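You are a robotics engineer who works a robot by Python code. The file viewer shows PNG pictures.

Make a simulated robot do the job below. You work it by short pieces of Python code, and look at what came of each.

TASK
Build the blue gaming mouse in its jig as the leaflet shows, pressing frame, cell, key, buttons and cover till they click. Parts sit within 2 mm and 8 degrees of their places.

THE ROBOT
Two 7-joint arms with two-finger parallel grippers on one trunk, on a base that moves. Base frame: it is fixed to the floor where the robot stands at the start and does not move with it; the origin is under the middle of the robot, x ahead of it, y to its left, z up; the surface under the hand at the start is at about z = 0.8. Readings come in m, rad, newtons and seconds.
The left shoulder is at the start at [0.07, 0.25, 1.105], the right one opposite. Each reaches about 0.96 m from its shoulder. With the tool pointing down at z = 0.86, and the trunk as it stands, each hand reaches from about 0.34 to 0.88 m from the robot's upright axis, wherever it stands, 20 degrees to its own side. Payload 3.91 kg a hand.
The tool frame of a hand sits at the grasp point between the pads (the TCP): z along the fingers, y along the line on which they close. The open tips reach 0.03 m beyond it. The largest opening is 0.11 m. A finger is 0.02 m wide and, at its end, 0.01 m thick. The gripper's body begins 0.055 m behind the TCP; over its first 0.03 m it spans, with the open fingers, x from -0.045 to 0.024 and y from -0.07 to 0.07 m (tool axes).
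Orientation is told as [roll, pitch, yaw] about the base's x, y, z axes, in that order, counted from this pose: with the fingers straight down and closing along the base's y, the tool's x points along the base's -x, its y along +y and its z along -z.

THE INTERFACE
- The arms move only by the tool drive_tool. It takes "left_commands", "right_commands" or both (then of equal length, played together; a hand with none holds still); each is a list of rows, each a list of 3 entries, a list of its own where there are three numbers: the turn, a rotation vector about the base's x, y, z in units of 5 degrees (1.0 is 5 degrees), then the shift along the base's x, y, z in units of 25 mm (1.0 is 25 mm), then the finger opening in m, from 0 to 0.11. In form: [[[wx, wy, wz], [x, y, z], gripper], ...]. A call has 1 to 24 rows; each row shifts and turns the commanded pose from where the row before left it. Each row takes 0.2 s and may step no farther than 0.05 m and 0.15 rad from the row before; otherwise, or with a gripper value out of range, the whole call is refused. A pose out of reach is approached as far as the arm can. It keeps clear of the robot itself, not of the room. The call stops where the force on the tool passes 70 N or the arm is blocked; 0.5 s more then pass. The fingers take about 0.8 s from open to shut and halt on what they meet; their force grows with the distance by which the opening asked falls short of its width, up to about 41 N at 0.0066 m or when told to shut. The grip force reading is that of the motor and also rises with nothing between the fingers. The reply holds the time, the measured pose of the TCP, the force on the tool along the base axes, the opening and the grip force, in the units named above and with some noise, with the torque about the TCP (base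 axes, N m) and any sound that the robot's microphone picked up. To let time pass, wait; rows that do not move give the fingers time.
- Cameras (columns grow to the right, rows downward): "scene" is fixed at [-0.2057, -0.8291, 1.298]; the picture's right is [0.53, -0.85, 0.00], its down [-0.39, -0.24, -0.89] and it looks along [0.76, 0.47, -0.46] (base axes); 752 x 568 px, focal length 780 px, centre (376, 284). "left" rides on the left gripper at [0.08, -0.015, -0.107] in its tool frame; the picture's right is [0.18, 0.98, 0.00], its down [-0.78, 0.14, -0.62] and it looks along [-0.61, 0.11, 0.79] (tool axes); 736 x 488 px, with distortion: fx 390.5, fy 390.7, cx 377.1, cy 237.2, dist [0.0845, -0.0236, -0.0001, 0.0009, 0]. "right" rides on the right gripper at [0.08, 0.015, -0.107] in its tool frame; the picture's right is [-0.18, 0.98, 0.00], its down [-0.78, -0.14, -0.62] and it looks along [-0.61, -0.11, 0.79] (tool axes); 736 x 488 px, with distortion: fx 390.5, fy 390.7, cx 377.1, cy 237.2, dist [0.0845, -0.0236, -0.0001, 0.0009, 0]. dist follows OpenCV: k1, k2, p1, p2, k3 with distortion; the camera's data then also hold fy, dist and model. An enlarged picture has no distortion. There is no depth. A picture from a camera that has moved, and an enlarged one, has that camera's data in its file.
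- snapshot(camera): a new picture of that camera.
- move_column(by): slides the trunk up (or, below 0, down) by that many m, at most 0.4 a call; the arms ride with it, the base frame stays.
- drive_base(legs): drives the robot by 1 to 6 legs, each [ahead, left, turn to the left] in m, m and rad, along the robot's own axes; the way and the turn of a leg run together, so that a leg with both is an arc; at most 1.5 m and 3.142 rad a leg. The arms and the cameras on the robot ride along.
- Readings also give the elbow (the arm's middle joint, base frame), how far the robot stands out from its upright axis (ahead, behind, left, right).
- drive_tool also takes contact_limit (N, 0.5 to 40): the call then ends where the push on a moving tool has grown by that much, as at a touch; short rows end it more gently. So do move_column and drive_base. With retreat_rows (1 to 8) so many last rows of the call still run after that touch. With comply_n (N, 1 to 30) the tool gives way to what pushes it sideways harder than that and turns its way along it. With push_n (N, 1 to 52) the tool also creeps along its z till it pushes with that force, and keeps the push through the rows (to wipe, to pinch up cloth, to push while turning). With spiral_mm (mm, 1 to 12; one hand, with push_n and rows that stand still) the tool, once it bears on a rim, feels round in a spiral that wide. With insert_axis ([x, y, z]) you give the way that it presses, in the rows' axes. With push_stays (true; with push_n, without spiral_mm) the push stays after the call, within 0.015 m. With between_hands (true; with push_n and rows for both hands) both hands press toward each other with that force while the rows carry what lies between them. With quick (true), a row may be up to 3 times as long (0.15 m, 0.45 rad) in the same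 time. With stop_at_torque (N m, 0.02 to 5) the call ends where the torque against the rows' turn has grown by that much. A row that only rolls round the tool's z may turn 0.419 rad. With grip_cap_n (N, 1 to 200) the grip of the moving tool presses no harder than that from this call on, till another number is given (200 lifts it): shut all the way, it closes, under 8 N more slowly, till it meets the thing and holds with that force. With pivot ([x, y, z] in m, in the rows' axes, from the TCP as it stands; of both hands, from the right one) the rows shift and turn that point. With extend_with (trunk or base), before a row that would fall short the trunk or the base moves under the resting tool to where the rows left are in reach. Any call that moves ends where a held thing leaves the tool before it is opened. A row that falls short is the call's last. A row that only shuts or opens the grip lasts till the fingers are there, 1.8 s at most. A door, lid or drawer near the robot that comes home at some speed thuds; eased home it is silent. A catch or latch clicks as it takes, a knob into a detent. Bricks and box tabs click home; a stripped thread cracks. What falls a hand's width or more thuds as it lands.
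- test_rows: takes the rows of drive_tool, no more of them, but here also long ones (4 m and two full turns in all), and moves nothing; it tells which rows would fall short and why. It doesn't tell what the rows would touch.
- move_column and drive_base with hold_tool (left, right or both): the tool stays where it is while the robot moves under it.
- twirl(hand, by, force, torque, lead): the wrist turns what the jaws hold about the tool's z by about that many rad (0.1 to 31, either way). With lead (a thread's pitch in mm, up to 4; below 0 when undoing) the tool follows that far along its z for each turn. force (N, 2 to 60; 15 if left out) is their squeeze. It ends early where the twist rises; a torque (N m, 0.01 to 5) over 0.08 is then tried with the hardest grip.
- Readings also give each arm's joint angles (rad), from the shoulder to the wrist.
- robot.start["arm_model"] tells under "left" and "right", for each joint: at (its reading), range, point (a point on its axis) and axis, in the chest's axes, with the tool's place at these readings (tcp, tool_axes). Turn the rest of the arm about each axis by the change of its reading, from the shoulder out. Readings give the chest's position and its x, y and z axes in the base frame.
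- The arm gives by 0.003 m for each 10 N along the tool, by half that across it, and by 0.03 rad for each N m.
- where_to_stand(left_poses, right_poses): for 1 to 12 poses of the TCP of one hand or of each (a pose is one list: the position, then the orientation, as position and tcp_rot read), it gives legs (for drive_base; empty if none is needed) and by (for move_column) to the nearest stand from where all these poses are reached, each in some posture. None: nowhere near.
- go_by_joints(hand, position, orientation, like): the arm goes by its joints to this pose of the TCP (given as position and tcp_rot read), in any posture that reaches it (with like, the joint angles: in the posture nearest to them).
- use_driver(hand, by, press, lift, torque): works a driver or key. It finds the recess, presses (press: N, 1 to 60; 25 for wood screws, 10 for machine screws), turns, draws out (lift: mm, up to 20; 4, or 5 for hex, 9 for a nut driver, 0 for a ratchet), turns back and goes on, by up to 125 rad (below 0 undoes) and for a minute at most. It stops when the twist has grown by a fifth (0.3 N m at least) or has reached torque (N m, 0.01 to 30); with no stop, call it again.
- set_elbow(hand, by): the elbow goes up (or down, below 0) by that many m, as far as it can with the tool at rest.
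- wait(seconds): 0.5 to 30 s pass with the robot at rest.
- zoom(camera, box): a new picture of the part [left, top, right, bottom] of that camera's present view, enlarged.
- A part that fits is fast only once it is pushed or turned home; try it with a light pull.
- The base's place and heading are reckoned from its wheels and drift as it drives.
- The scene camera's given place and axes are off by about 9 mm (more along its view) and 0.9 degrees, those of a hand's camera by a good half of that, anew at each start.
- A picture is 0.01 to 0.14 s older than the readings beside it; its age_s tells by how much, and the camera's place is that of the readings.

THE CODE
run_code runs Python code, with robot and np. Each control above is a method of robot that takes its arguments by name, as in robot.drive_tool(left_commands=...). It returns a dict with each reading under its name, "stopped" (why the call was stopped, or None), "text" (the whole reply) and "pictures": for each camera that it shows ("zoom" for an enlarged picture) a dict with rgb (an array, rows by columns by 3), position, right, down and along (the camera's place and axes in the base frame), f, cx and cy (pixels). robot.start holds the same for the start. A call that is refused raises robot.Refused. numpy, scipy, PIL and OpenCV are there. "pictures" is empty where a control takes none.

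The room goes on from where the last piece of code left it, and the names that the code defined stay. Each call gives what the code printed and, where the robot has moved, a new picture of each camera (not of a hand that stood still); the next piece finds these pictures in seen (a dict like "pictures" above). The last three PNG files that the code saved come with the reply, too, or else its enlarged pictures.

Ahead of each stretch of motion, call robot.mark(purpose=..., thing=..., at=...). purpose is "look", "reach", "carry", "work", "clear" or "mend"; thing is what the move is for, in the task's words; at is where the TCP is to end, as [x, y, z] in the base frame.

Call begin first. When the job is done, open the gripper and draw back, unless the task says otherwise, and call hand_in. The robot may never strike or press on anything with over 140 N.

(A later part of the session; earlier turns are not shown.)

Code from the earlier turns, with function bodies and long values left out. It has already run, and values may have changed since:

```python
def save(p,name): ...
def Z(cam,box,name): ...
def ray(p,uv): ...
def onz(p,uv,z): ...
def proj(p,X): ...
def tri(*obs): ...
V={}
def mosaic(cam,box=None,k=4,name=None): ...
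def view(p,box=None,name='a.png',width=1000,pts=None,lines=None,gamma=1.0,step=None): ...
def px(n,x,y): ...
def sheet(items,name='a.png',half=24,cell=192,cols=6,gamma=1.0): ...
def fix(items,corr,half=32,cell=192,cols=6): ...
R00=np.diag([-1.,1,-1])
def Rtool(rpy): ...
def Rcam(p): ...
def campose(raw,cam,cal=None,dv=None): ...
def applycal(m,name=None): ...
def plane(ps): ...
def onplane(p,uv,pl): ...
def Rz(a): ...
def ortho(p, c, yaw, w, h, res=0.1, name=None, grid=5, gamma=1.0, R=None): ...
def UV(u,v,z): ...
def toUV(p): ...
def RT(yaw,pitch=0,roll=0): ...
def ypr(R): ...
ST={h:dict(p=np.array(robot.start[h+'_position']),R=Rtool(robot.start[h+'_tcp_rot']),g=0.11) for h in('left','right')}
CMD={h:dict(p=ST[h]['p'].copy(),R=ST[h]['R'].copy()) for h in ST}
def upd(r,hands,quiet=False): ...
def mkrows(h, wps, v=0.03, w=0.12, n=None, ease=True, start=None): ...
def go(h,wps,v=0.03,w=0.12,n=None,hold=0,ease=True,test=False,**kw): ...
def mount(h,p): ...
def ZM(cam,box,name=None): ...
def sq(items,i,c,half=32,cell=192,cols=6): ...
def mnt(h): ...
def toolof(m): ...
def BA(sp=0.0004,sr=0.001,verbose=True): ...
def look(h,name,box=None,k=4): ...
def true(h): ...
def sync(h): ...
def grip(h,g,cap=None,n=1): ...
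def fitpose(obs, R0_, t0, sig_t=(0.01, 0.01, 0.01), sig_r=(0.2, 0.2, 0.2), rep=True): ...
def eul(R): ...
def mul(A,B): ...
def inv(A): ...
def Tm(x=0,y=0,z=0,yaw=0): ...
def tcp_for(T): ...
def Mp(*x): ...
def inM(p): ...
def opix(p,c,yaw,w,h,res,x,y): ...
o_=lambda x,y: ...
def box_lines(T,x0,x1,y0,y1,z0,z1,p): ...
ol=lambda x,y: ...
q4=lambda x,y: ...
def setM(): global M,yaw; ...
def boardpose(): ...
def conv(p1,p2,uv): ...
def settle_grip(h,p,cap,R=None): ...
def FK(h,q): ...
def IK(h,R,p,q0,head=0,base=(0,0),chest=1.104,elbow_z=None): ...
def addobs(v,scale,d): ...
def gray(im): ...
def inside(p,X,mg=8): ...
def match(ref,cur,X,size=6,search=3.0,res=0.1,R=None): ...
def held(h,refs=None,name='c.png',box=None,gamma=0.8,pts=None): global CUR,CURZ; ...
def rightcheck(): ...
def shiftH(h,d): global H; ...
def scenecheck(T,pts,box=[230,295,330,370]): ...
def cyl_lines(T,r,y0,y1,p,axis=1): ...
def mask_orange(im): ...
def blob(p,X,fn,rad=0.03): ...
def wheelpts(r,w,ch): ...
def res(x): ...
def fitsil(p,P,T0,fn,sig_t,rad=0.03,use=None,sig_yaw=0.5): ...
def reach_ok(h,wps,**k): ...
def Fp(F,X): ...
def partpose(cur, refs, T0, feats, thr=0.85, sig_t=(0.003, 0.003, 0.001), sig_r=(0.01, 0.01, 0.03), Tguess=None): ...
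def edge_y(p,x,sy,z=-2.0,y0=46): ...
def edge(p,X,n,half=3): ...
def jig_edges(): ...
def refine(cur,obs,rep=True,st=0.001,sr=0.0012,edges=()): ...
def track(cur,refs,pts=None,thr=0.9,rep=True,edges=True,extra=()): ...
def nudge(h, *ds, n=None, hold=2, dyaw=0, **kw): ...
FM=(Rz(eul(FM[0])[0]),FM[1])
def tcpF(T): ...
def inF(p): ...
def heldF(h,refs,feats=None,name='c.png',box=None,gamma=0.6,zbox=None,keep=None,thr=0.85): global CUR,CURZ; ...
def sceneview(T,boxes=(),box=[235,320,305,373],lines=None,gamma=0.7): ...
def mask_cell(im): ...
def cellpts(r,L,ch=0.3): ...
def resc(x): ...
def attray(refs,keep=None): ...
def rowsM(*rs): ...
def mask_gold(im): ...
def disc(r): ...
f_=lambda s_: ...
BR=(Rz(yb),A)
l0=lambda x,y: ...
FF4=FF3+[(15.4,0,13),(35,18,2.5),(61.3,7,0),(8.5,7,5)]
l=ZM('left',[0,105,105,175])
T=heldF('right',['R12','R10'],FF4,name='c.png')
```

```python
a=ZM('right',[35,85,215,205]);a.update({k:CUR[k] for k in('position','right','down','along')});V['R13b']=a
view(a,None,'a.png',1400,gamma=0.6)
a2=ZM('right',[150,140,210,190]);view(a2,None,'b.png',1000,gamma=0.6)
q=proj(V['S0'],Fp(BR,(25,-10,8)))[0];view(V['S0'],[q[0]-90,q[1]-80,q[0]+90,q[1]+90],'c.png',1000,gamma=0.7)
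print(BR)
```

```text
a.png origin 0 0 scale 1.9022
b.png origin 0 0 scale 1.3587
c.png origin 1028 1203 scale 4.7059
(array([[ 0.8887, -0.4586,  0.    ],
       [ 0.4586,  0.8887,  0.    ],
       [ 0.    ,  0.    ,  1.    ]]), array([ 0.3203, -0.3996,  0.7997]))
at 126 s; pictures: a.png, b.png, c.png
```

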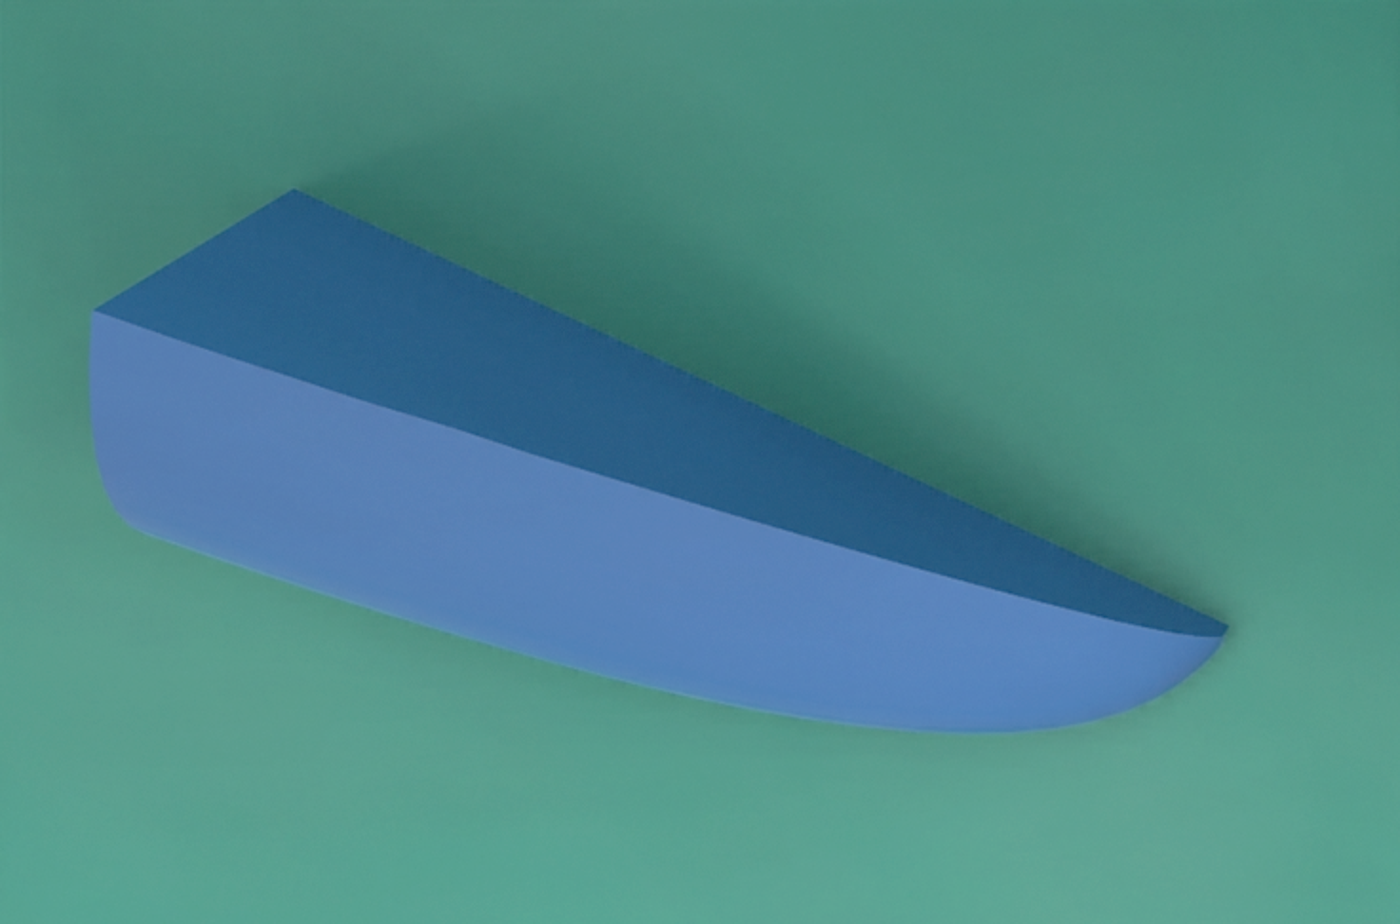

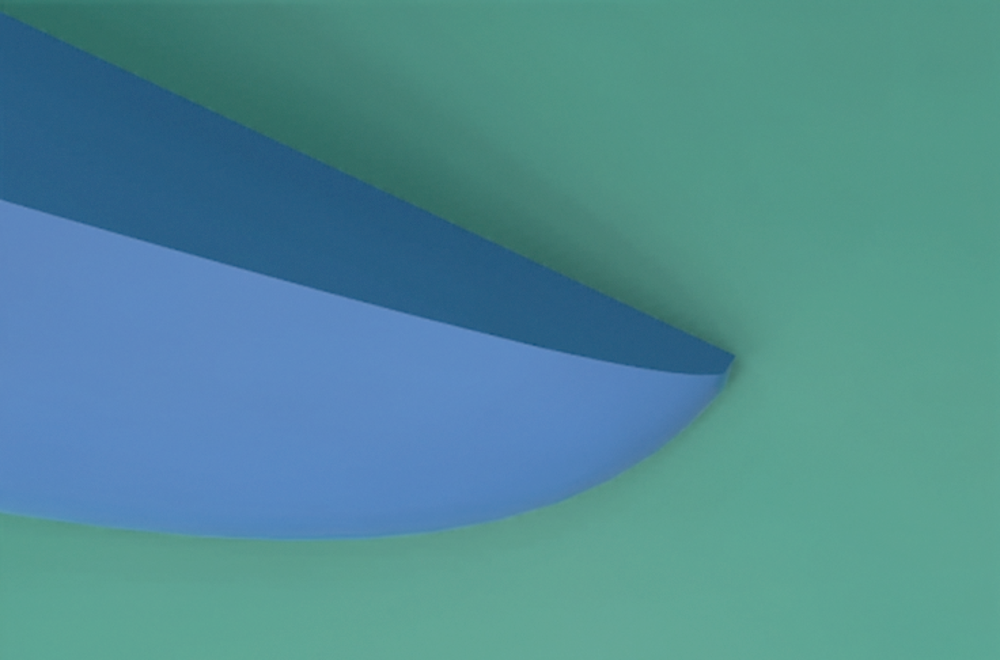

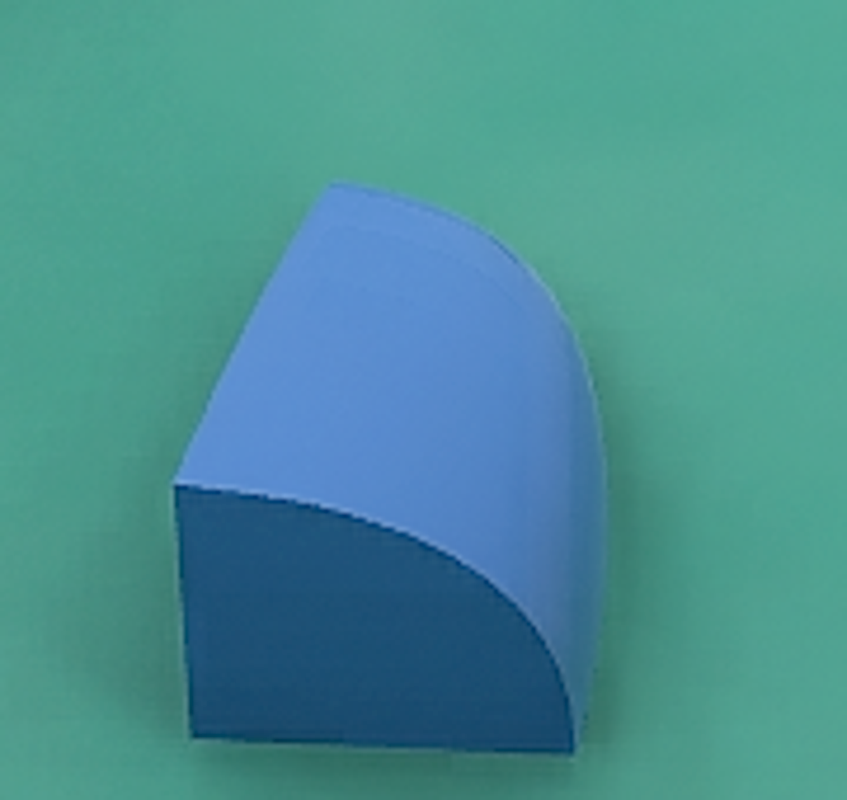

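```python
a=V['R13b'];A_=onz(a,px('a',295,189),0.7997);D_=onz(a,px('a',1229,627),0.7997);print(A_,D_,np.linalg.norm(D_-A_),np.degrees(np.arctan2(*(D_-A_)[1::-1])))
yb=np.degrees(np.arctan2(*(D_-A_)[1::-1]));Rb=Rz(yb)
Rin=np.stack([Rb[:,0],[0,0,1],-Rb[:,1]],1)
ortho(a,A_+Rb@[0.028,0,0.008],0,60,24,0.04,'a.png',grid=2,gamma=0.6,R=Rin)
Rre=np.stack([-BR[0][:,1],[0,0,1],-BR[0][:,0]],1)
ortho(V['S0'],Fp(BR,(0,-12,8)),0,32,24,0.04,'b.png',grid=2,gamma=0.6,R=Rre)
ortho(V['R10'],Fp(FM,(30,0,0)),-20.92,80,70,0.07,'c.png',grid=5,gamma=0.5);
```

```text
[ 0.3202 -0.3996  0.7997] [ 0.3674 -0.3755  0.7997] 0.05302903591713063 27.106215796878185
at 126 s; pictures: a.png, b.png, c.png
```

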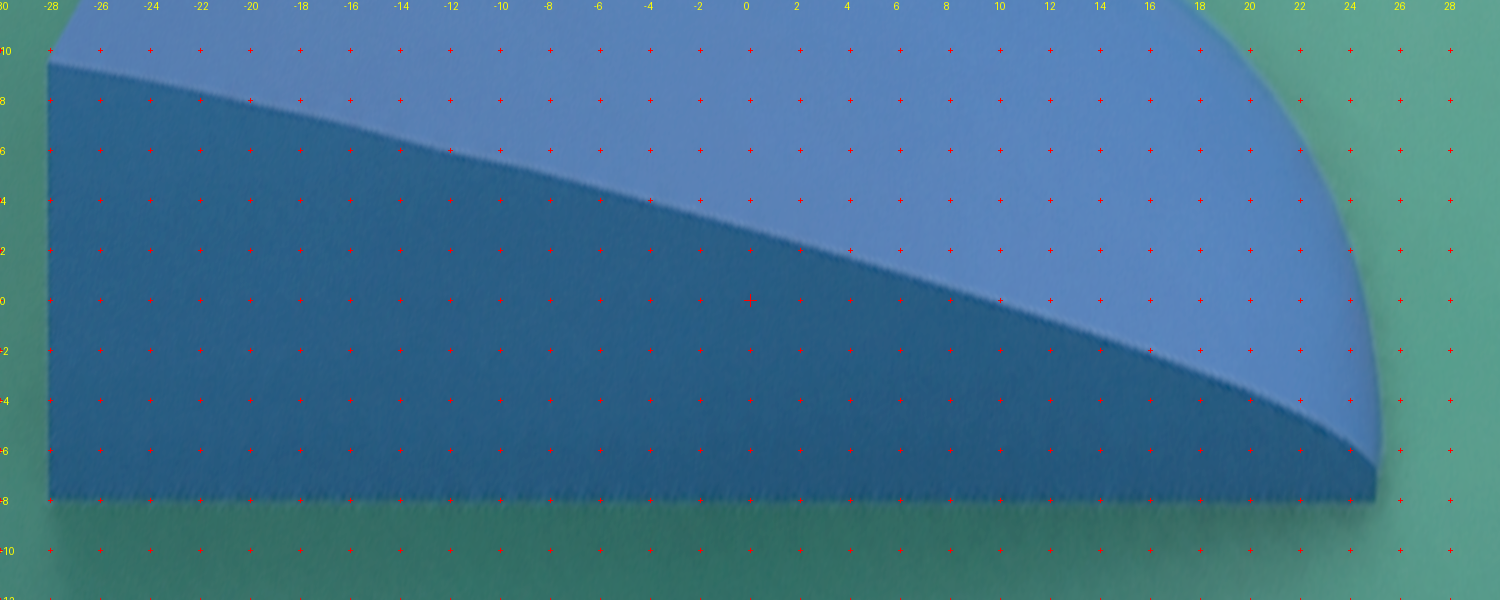

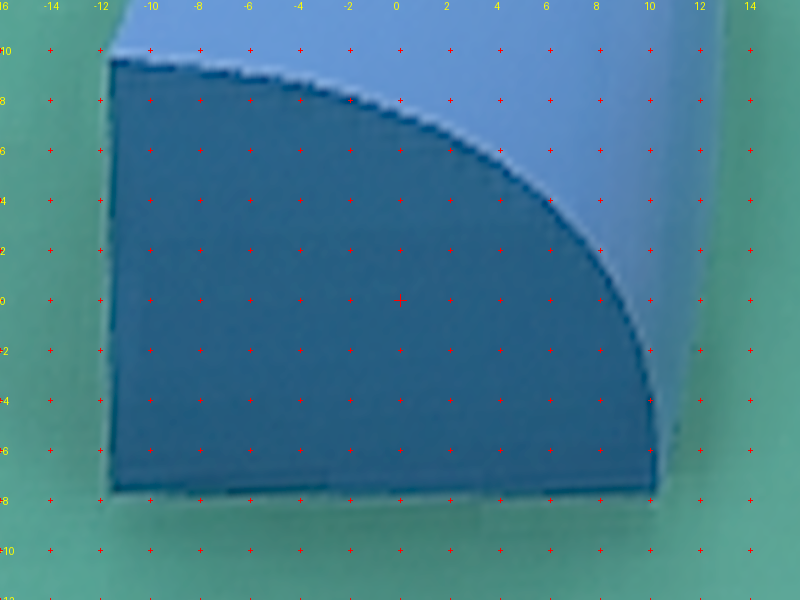

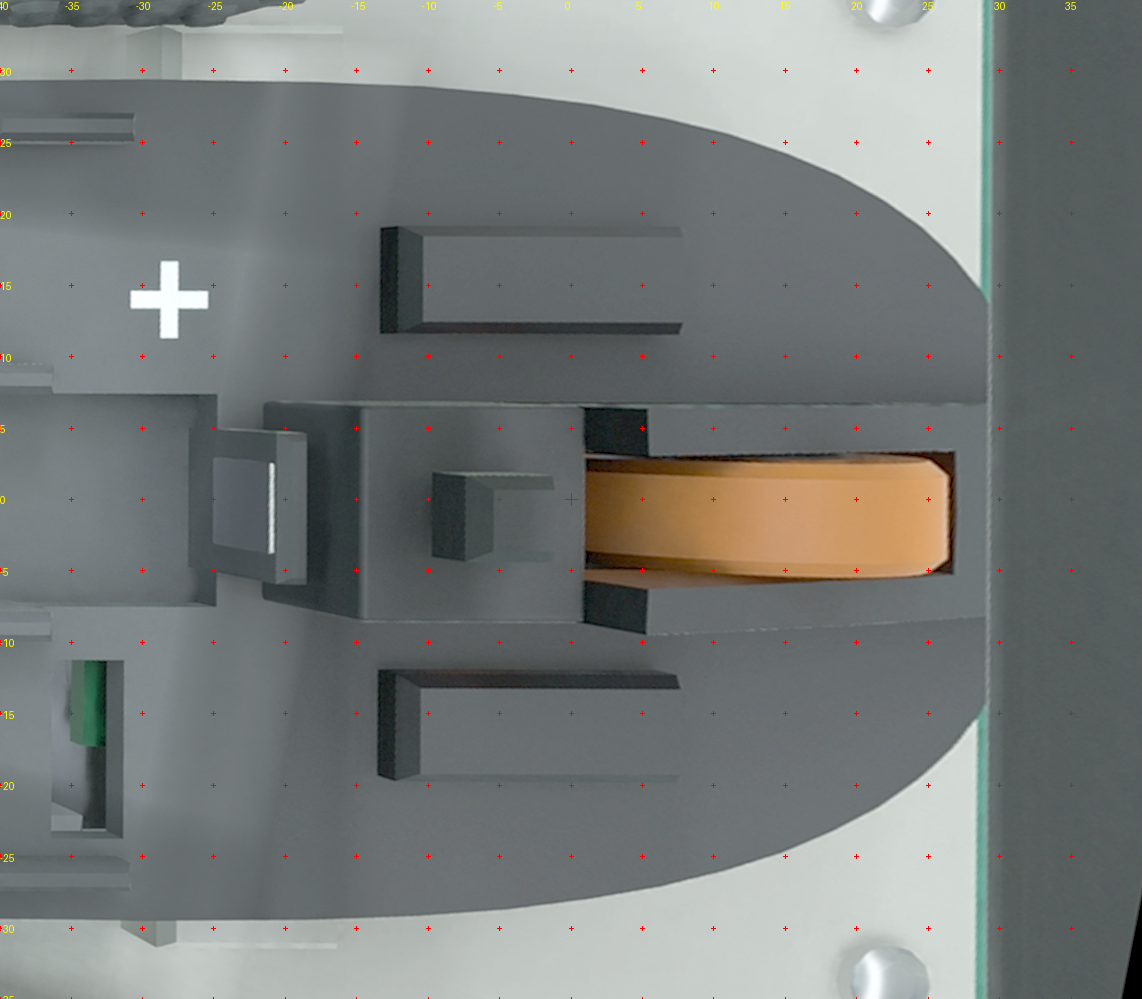

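```python
BR=(Rz(27.2),np.array([0.3202,-0.3996,0.7997]))
th=np.degrees(np.arctan2(22.0,53.05));print(th)
prof=np.array([(0,17.5),(4,16.8),(8,15.9),(12,15.0),(16,13.95),(20,13.0),(24,11.9),(28,10.8),(32,9.7),(36,8.5),(40,7.2),(44,5.85),(48,4.4),(50,3.5),(52,2.3),(53.05,1.4)])
sect=np.array([(0,17.5),(3.6,17.0),(7.6,16.3),(11.6,15.2),(15.6,13.3),(17.6,11.6),(19.6,9.2),(21,6.6),(21.7,3.8),(22,0)])
outl=np.array([(0,22),(11.7,21.5),(21.7,20.5),(31.7,18.5),(36.7,16.9),(41.7,14.9),(46.7,11.6),(51,6.8),(52.6,2.8),(53.05,0)])
def btn_lines(T,p,sg):
    L=[[(0,0,0)]+[(x,0,z) for x,z in prof]+[(53.05,0,0),(0,0,0)],[(0,sg*y,z) for y,z in sect]+[(0,0,0)],[(x,sg*y,0) for x,y in outl]]
    return [proj(p,np.array(l)/1000@T[0].T+T[1]) for l in L]
def btn_grasp(T,sg,s=3.5,tip=0.0):
    y=eul(T[0])[0]-sg*th;c=Fp(T,(53.05/2,sg*11,0))+Rz(y)@[0,sg*(9.6-s)/1000,0]+[0,0,0.030+tip/1000]
    return RT(y-90,0,-0.5),c
Rg,pg=btn_grasp(BR,-1);print(ypr(Rg),pg)
robot.mark(purpose='clear',thing='key',at=(CMD['right']['p']+[0,0,0.012]).tolist())
R,p0=sync('right')
wps=[(p0+[0,0,0.012],None,0.03,0.012),((p0+pg)/2+[0,0,0.036],RT(-31),0.06),(pg+[0,0,0.03],Rg,0.072),(pg+[0,0,0.012],None,None,0.015),(pg+[0,0,0.005],None,None,0.008)]
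reach_ok('right',wps)
r=grip('right',0.021)
robot.mark(purpose='reach',thing='right button',at=pg.tolist())
r=go('right',wps,v=0.03)
R,t=sync('right');print('err',(R@R00).T@(t-pg)*1000,ypr(R))
a=ZM('right',[250,85,510,257]);view(a,None,'a.png',1400,gamma=0.7,lines=btn_lines(BR,a,-1))
l=ZM('left',[0,105,105,175]);view(l,None,'b.png',900,gamma=0.6)
```

```text
22.52393719894916
[-40.2761   0.      -0.5   ] [ 0.3535 -0.4012  0.8297]
right t 126.4 p [ 0.4013 -0.2948  0.8654] ypr [-20.91  -0.06   0.06] F [0.4, 0.1, 0.1] T [-0.02, 0.0, -0.01] w 0.0212 gf 0.0
   >> None ['left_mean force: [0.2, -0.32, -0.01]', 'right_mean force: [-0.35, 0.72, 0.96]', "right joints allow a turn about the tool's z of: [4.712, -1.222]"]
right t 128.5 p [ 0.3544 -0.4012  0.8336] ypr [-40.45   0.    -0.4 ] F [0.1, -0.7, 0.7] T [0.0, 0.01, 0.0] w 0.0721 gf 0.1
   >> None ["right joints allow a turn about the tool's z of: [4.712, -1.222]"]
err [1.2683 0.0123 3.9455] [-40.4024   0.03    -0.3243]
a.png origin 0 0 scale 1.9022
b.png origin 0 0 scale 1.2228
at 129 s; pictures: scene, right, a.png, b.png
```

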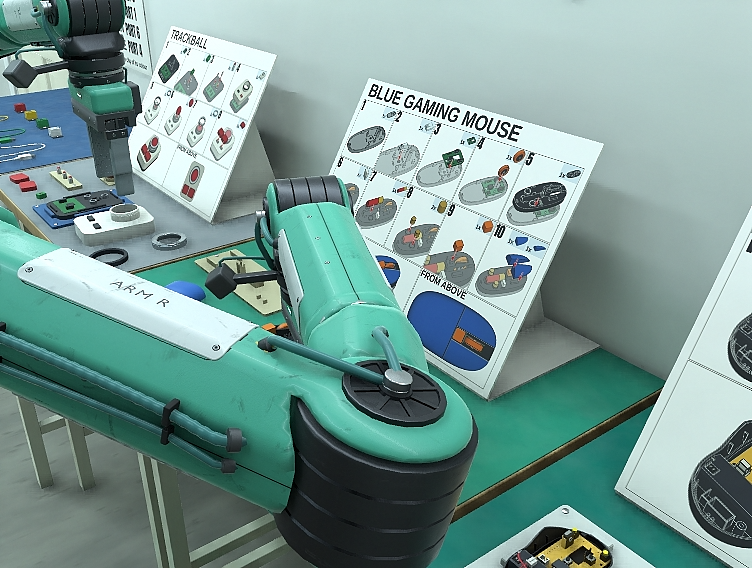

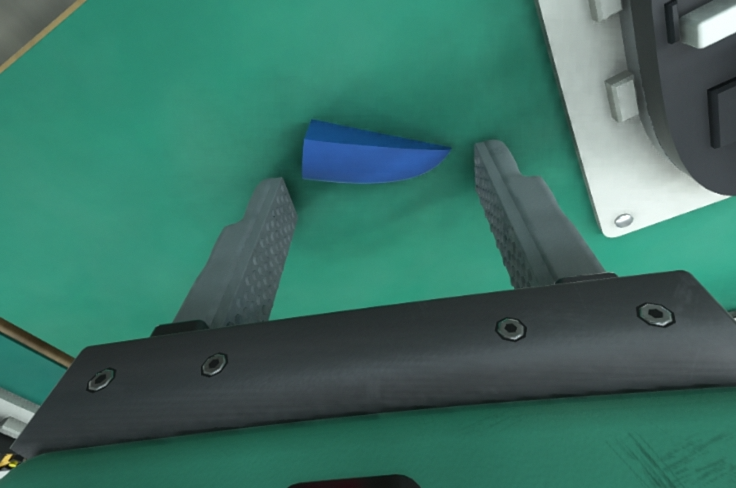

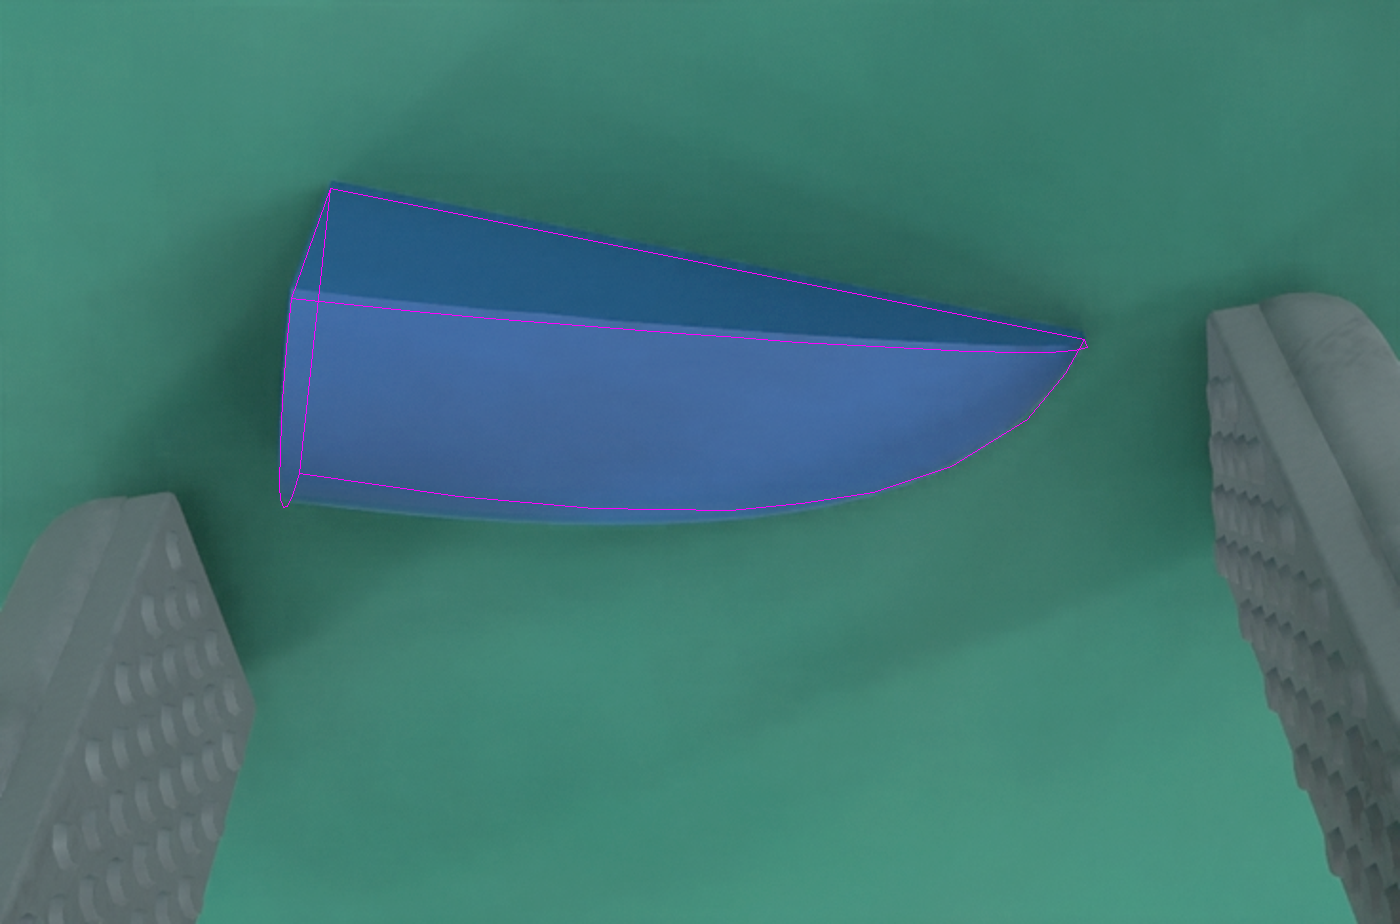

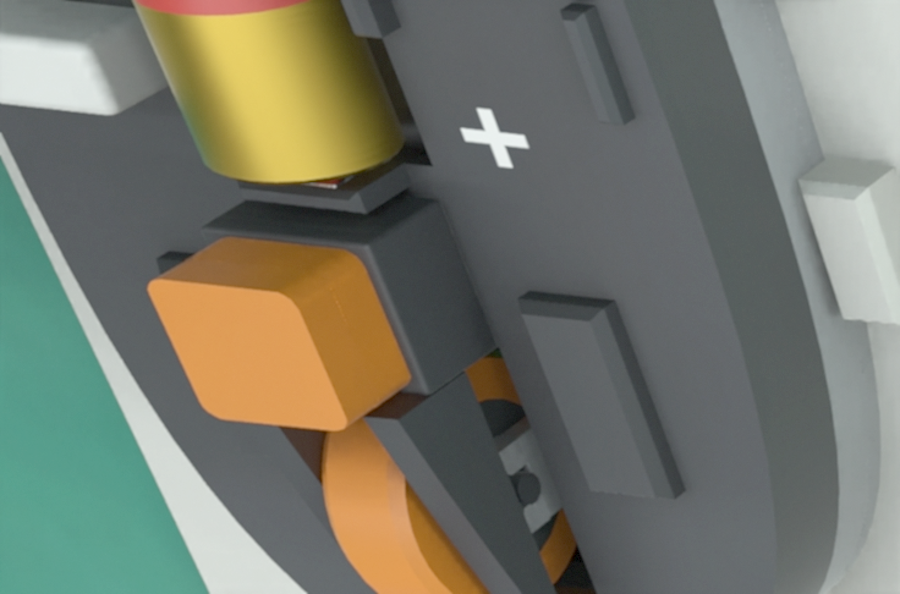

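```python
Tb=fitpose([(a,(0,0,0),px('a',332,180)),(a,(0,0,17.5),px('a',292,288)),(a,(53.05,0,0),px('a',1085,333))],*BR,sig_t=(.003,.003,.0007),sig_r=(.003,.003,.02))
Rg,pg=btn_grasp(Tb,-1,s=3.8);R,t=toolof(a);d=pg-t;print((R@R00).T@d*1000)
rows=[[(Rz(-40.3)@[-0.2/5,0,0]).tolist(),(np.array([d[0]*0.9,d[1]*0.9,-0.002])/0.025).tolist(),0.066]]+[[[0,0,0],[0,0,-0.0008/0.025],0.066]]*6
r=robot.drive_tool(right_commands=rows,contact_limit=2.0);ST['right']['g']=0.066;upd(r,['right'])
R,t=sync('right');print('err',(R@R00).T@(t-pg)*1000,ypr(R))
a=ZM('right',[250,85,510,257]);view(a,None,'a.png',1400,gamma=0.7,lines=btn_lines(Tb,a,-1))
```

```text
fit t [ 0.3199 -0.3991  0.7995] ypr [27.   -0.   -0.01] res [-0.2 -0.1  0.1  0.1  0.1  0. ]
[-2.0124  0.0949 -4.146 ]
right t 130.2 p [ 0.3515 -0.3994  0.8305] ypr [-40.51   0.06  -0.29] F [0.4, -0.4, 0.6] T [-0.02, -0.01, 0.0] w 0.0661 gf 0.1
   >> stopped in row 6 (right hand): the force on the tool changed by as much as was asked; the commanded pose now lies on the row's line, as far along as the tool got ["right joints allow a turn about the tool's z of: [4.712, -1.396]", "stopped in row 6 (right hand): the force on the tool changed by as much as was asked; the commanded pose now lies on the row's line, as far along as the tool got"]
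err [-1.234   1.164   1.8953] [-40.4823   0.1423  -0.3338]
a.png origin 0 0 scale 1.9022
at 130 s; pictures: scene, right, a.png
```

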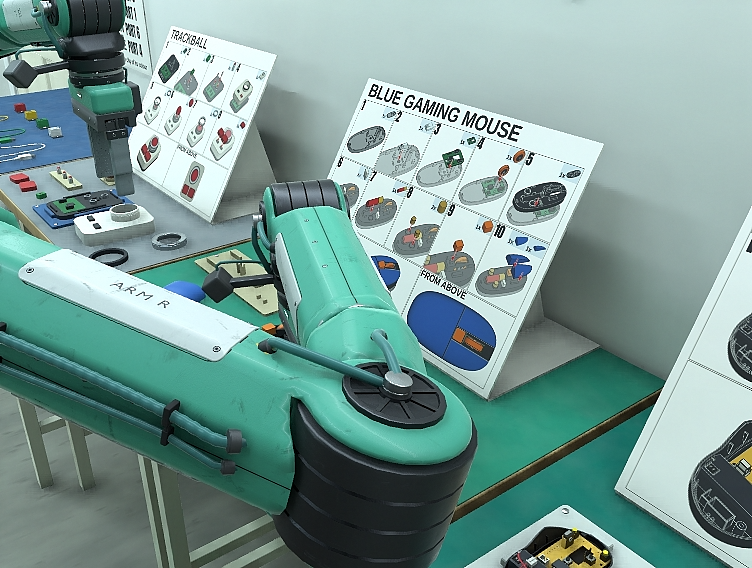

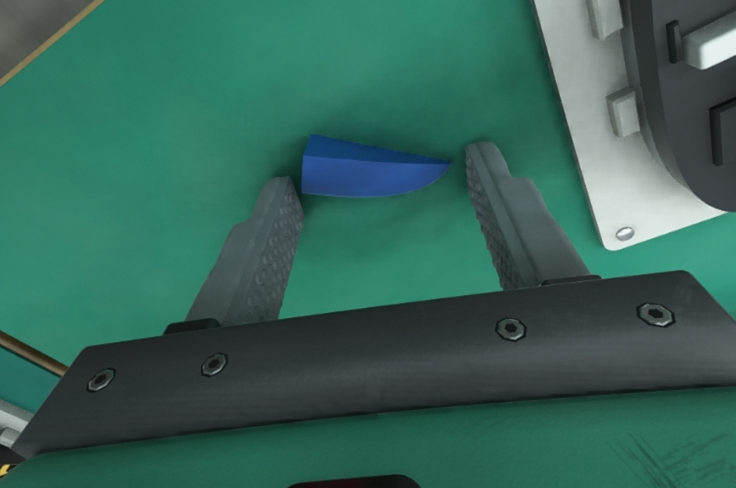

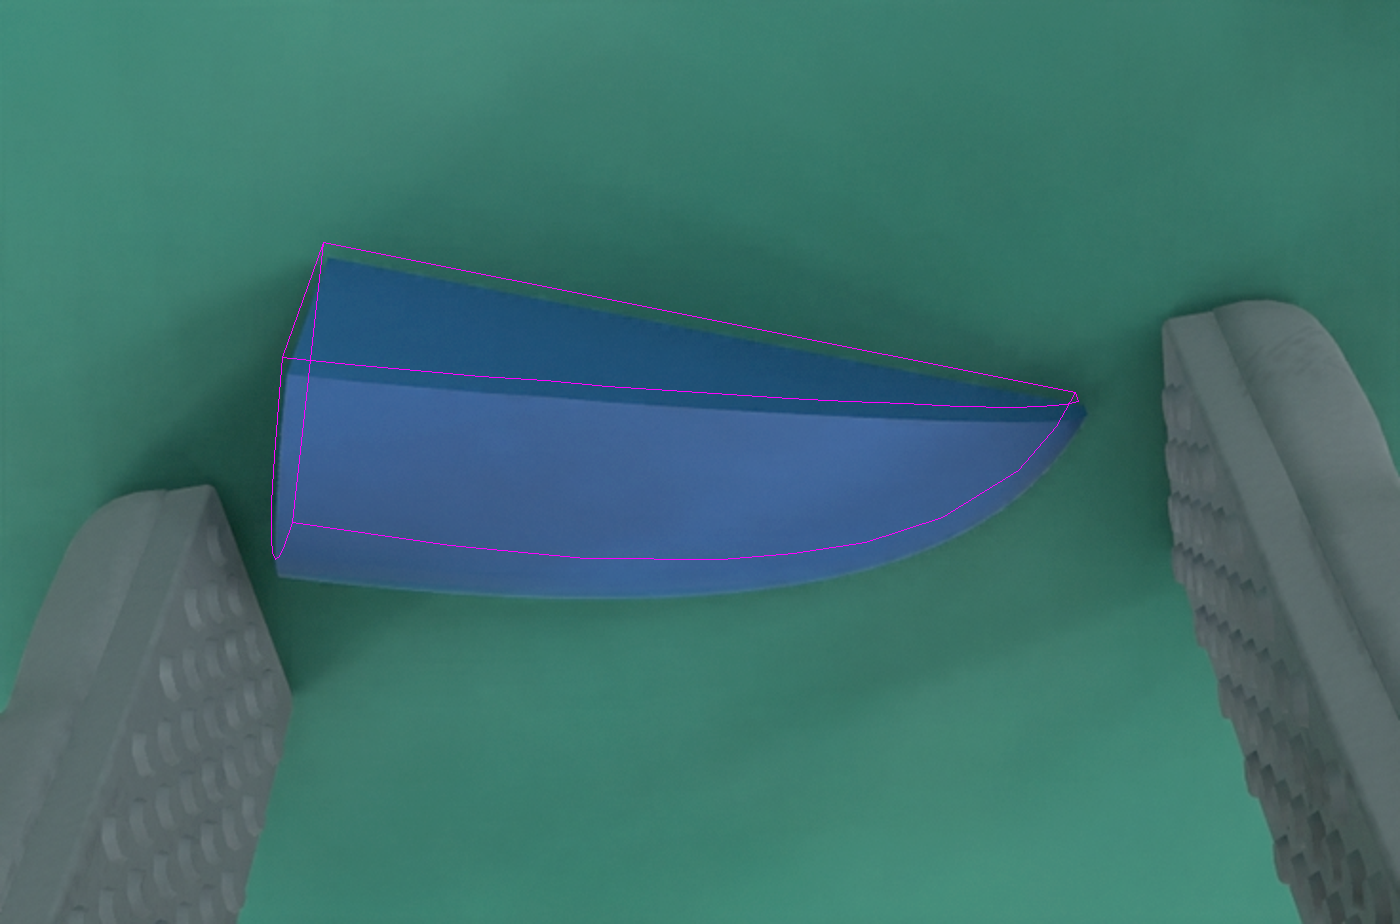

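```python
Tb=fitpose([(a,(0,0,0),px('a',329,257)),(a,(0,0,17.5),px('a',287,374)),(a,(53.05,0,0),px('a',1084,407))],*BR,sig_t=(.003,.003,.003),sig_r=(.003,.003,.02))
Hh=mul(inv(toolof(a)),Tb);print('C in tool',Fp(Hh,(0,-22,0))*1000,'D in tool',Fp(Hh,(53.05,0,0))*1000)
z=ZM('right',[430,125,520,185]);view(z,None,'b.png',1000,gamma=0.7,lines=box_lines(toolof(z),-9.6,9.6,33.05,43.5,20,30,z))
l=ZM('left',[0,0,200,133]);view(l,None,'c.png',900,gamma=0.6)
```

```text
fit t [ 0.3206 -0.3992  0.8008] ypr [27.   -0.03  0.01] res [-0.5  0.1  0.4 -0.1  0.  -0. ]
C in tool [  3.9386 -29.3324  30.7849] D in tool [ 3.9457 28.0972 30.416 ]
b.png origin 0 0 scale 1.3587
c.png origin 0 0 scale 1.2228
at 130 s; pictures: b.png, c.png
```

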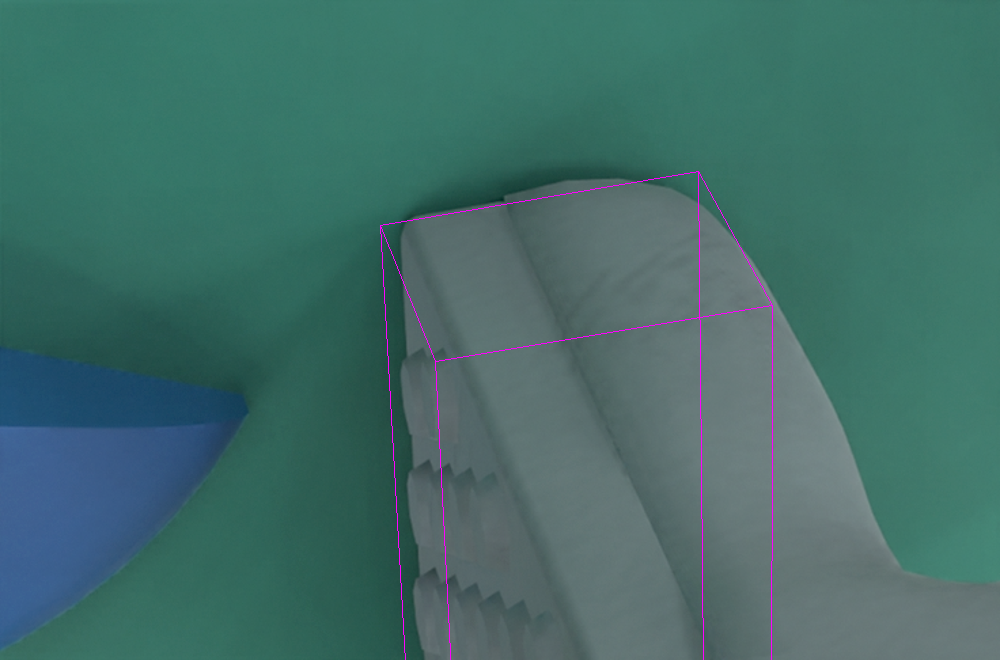

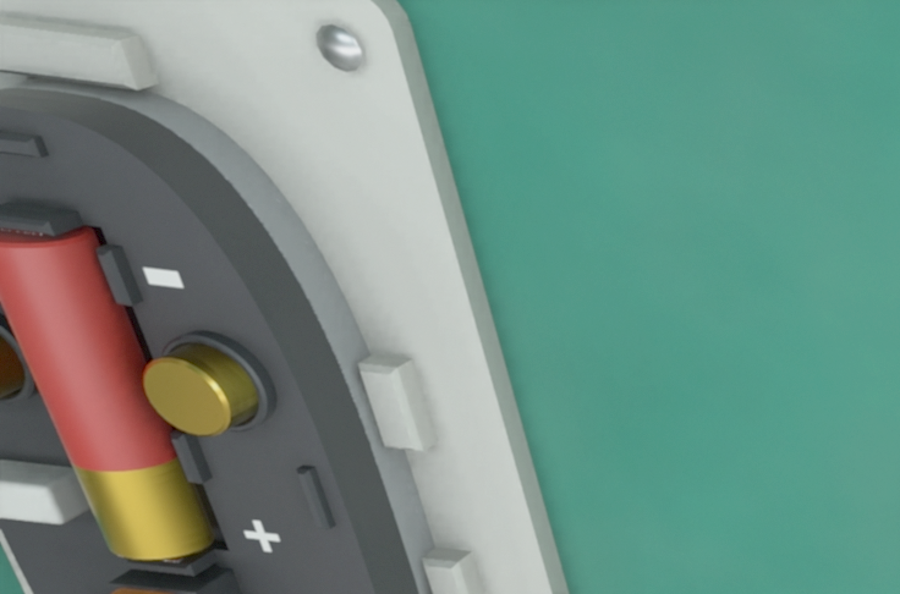

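```python
d=Rz(-40.4)@[0.0013,-0.0004,-0.0005]
r=robot.drive_tool(right_commands=[[[0,0,0],(d/0.025).tolist(),0.063],[[0,0,0],[0,0,0],0.0],[[0,0,0],[0,0,0],0.0]],grip_cap_n=6);ST['right']['g']=0.0;upd(r,['right'])
R,t=sync('right');print(ypr(R))
a=ZM('right',[250,85,510,257]);view(a,None,'a.png',1400,gamma=0.7,lines=btn_lines(mul(toolof(a),Hh),a,-1))
z=ZM('right',[420,125,510,185]);view(z,None,'b.png',1000,gamma=0.7)
```

```text
right t 131.5 p [ 0.3526 -0.3984  0.8287] ypr [-40.34   0.11  -0.57] F [-0.3, 0.3, 0.6] T [-0.02, -0.02, 0.03] w 0.0565 gf 7.3
   >> None ['left_mean force: [0.07, -0.11, 0.05]', 'right_mean force: [-0.42, -0.29, -0.03]', "right joints allow a turn about the tool's z of: [4.712, -1.222]"]
[-40.4406   0.1104  -0.6617]
a.png origin 0 0 scale 1.9022
b.png origin 0 0 scale 1.3587
at 132 s; pictures: scene, right, a.png, b.png
```

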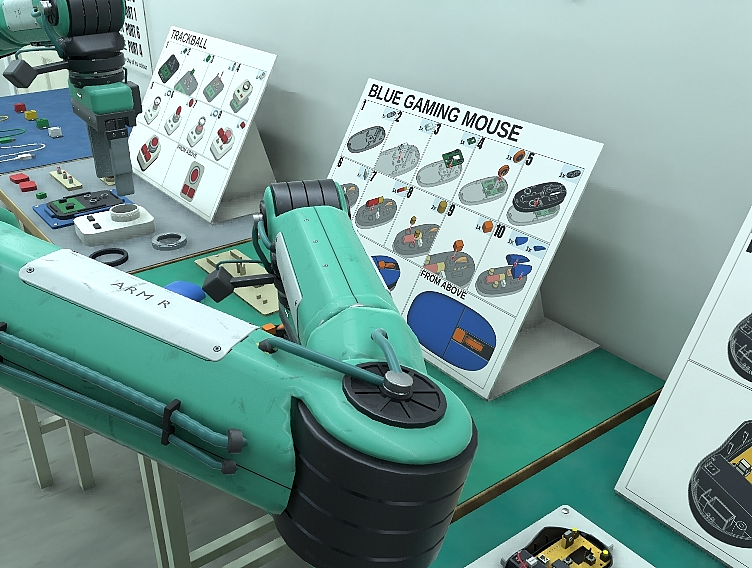

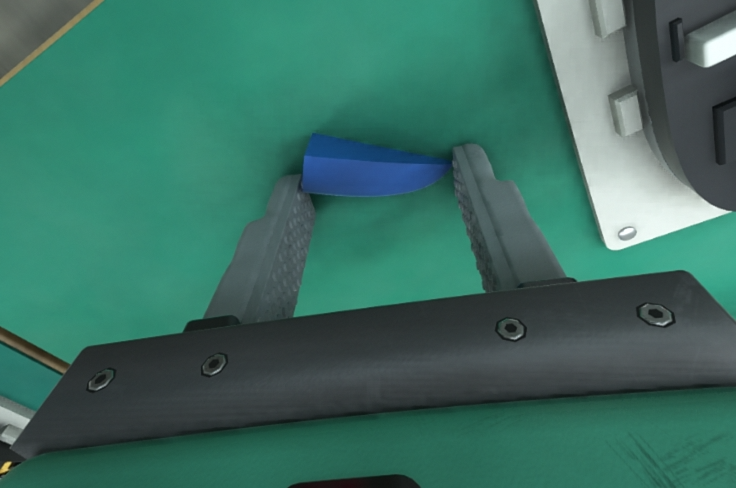

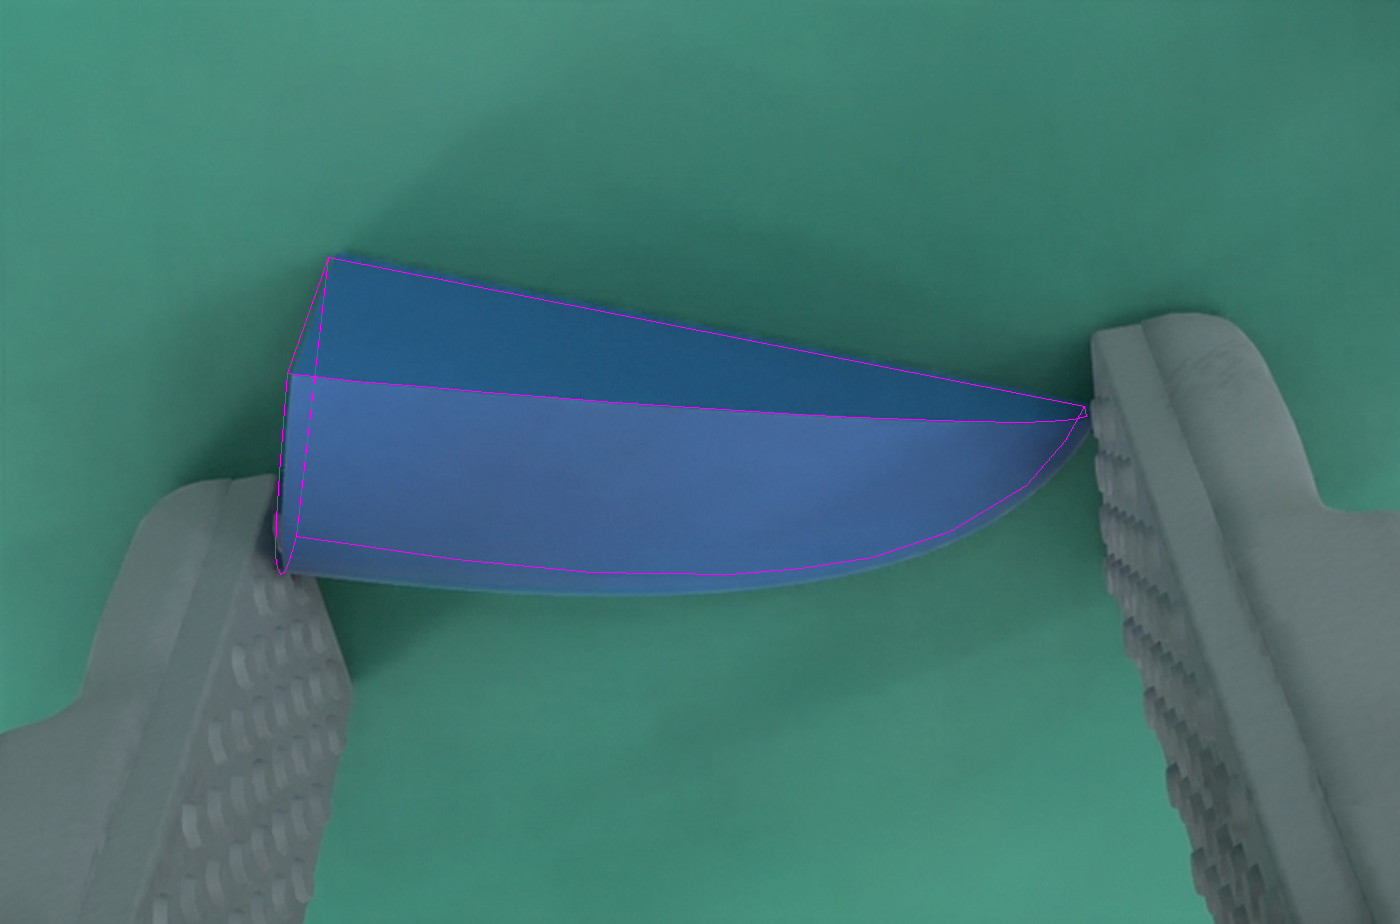

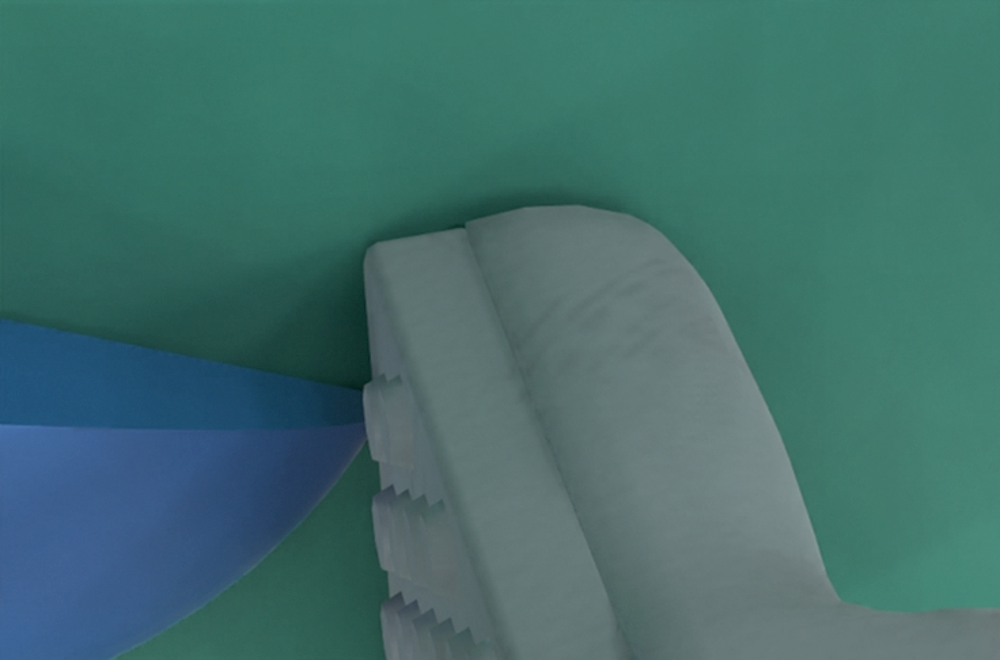

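```python
a0=a
robot.mark(purpose='carry',thing='right button',at=btn_grasp(mul(FM,Tm(8.3,-7.3,2.0)),-1,s=5.3)[1].tolist())
r=nudge('right',(0,0,1.5),(0,0,2.5),(0,0,2.5),hold=0)
R,t=sync('right');print(ypr(R))
a=ZM('right',[250,85,510,257]);view(a,None,'a.png',1400,gamma=0.7,lines=btn_lines(mul(toolof(a),Hh),a,-1))
z=ZM('right',[420,125,510,185]);view(z,None,'b.png',1000,gamma=0.7)
```

```text
right t 132.4 p [ 0.3515 -0.3986  0.837 ] ypr [-40.34   0.23  -0.57] F [0.0, -0.4, 1.1] T [0.0, -0.03, -0.01] w 0.0565 gf 7.6
   >> None ["right joints allow a turn about the tool's z of: [4.712, -1.222]"]
[-40.5522   0.118   -0.5896]
a.png origin 0 0 scale 1.9022
b.png origin 0 0 scale 1.3587
at 132 s; pictures: scene, right, a.png, b.png
```

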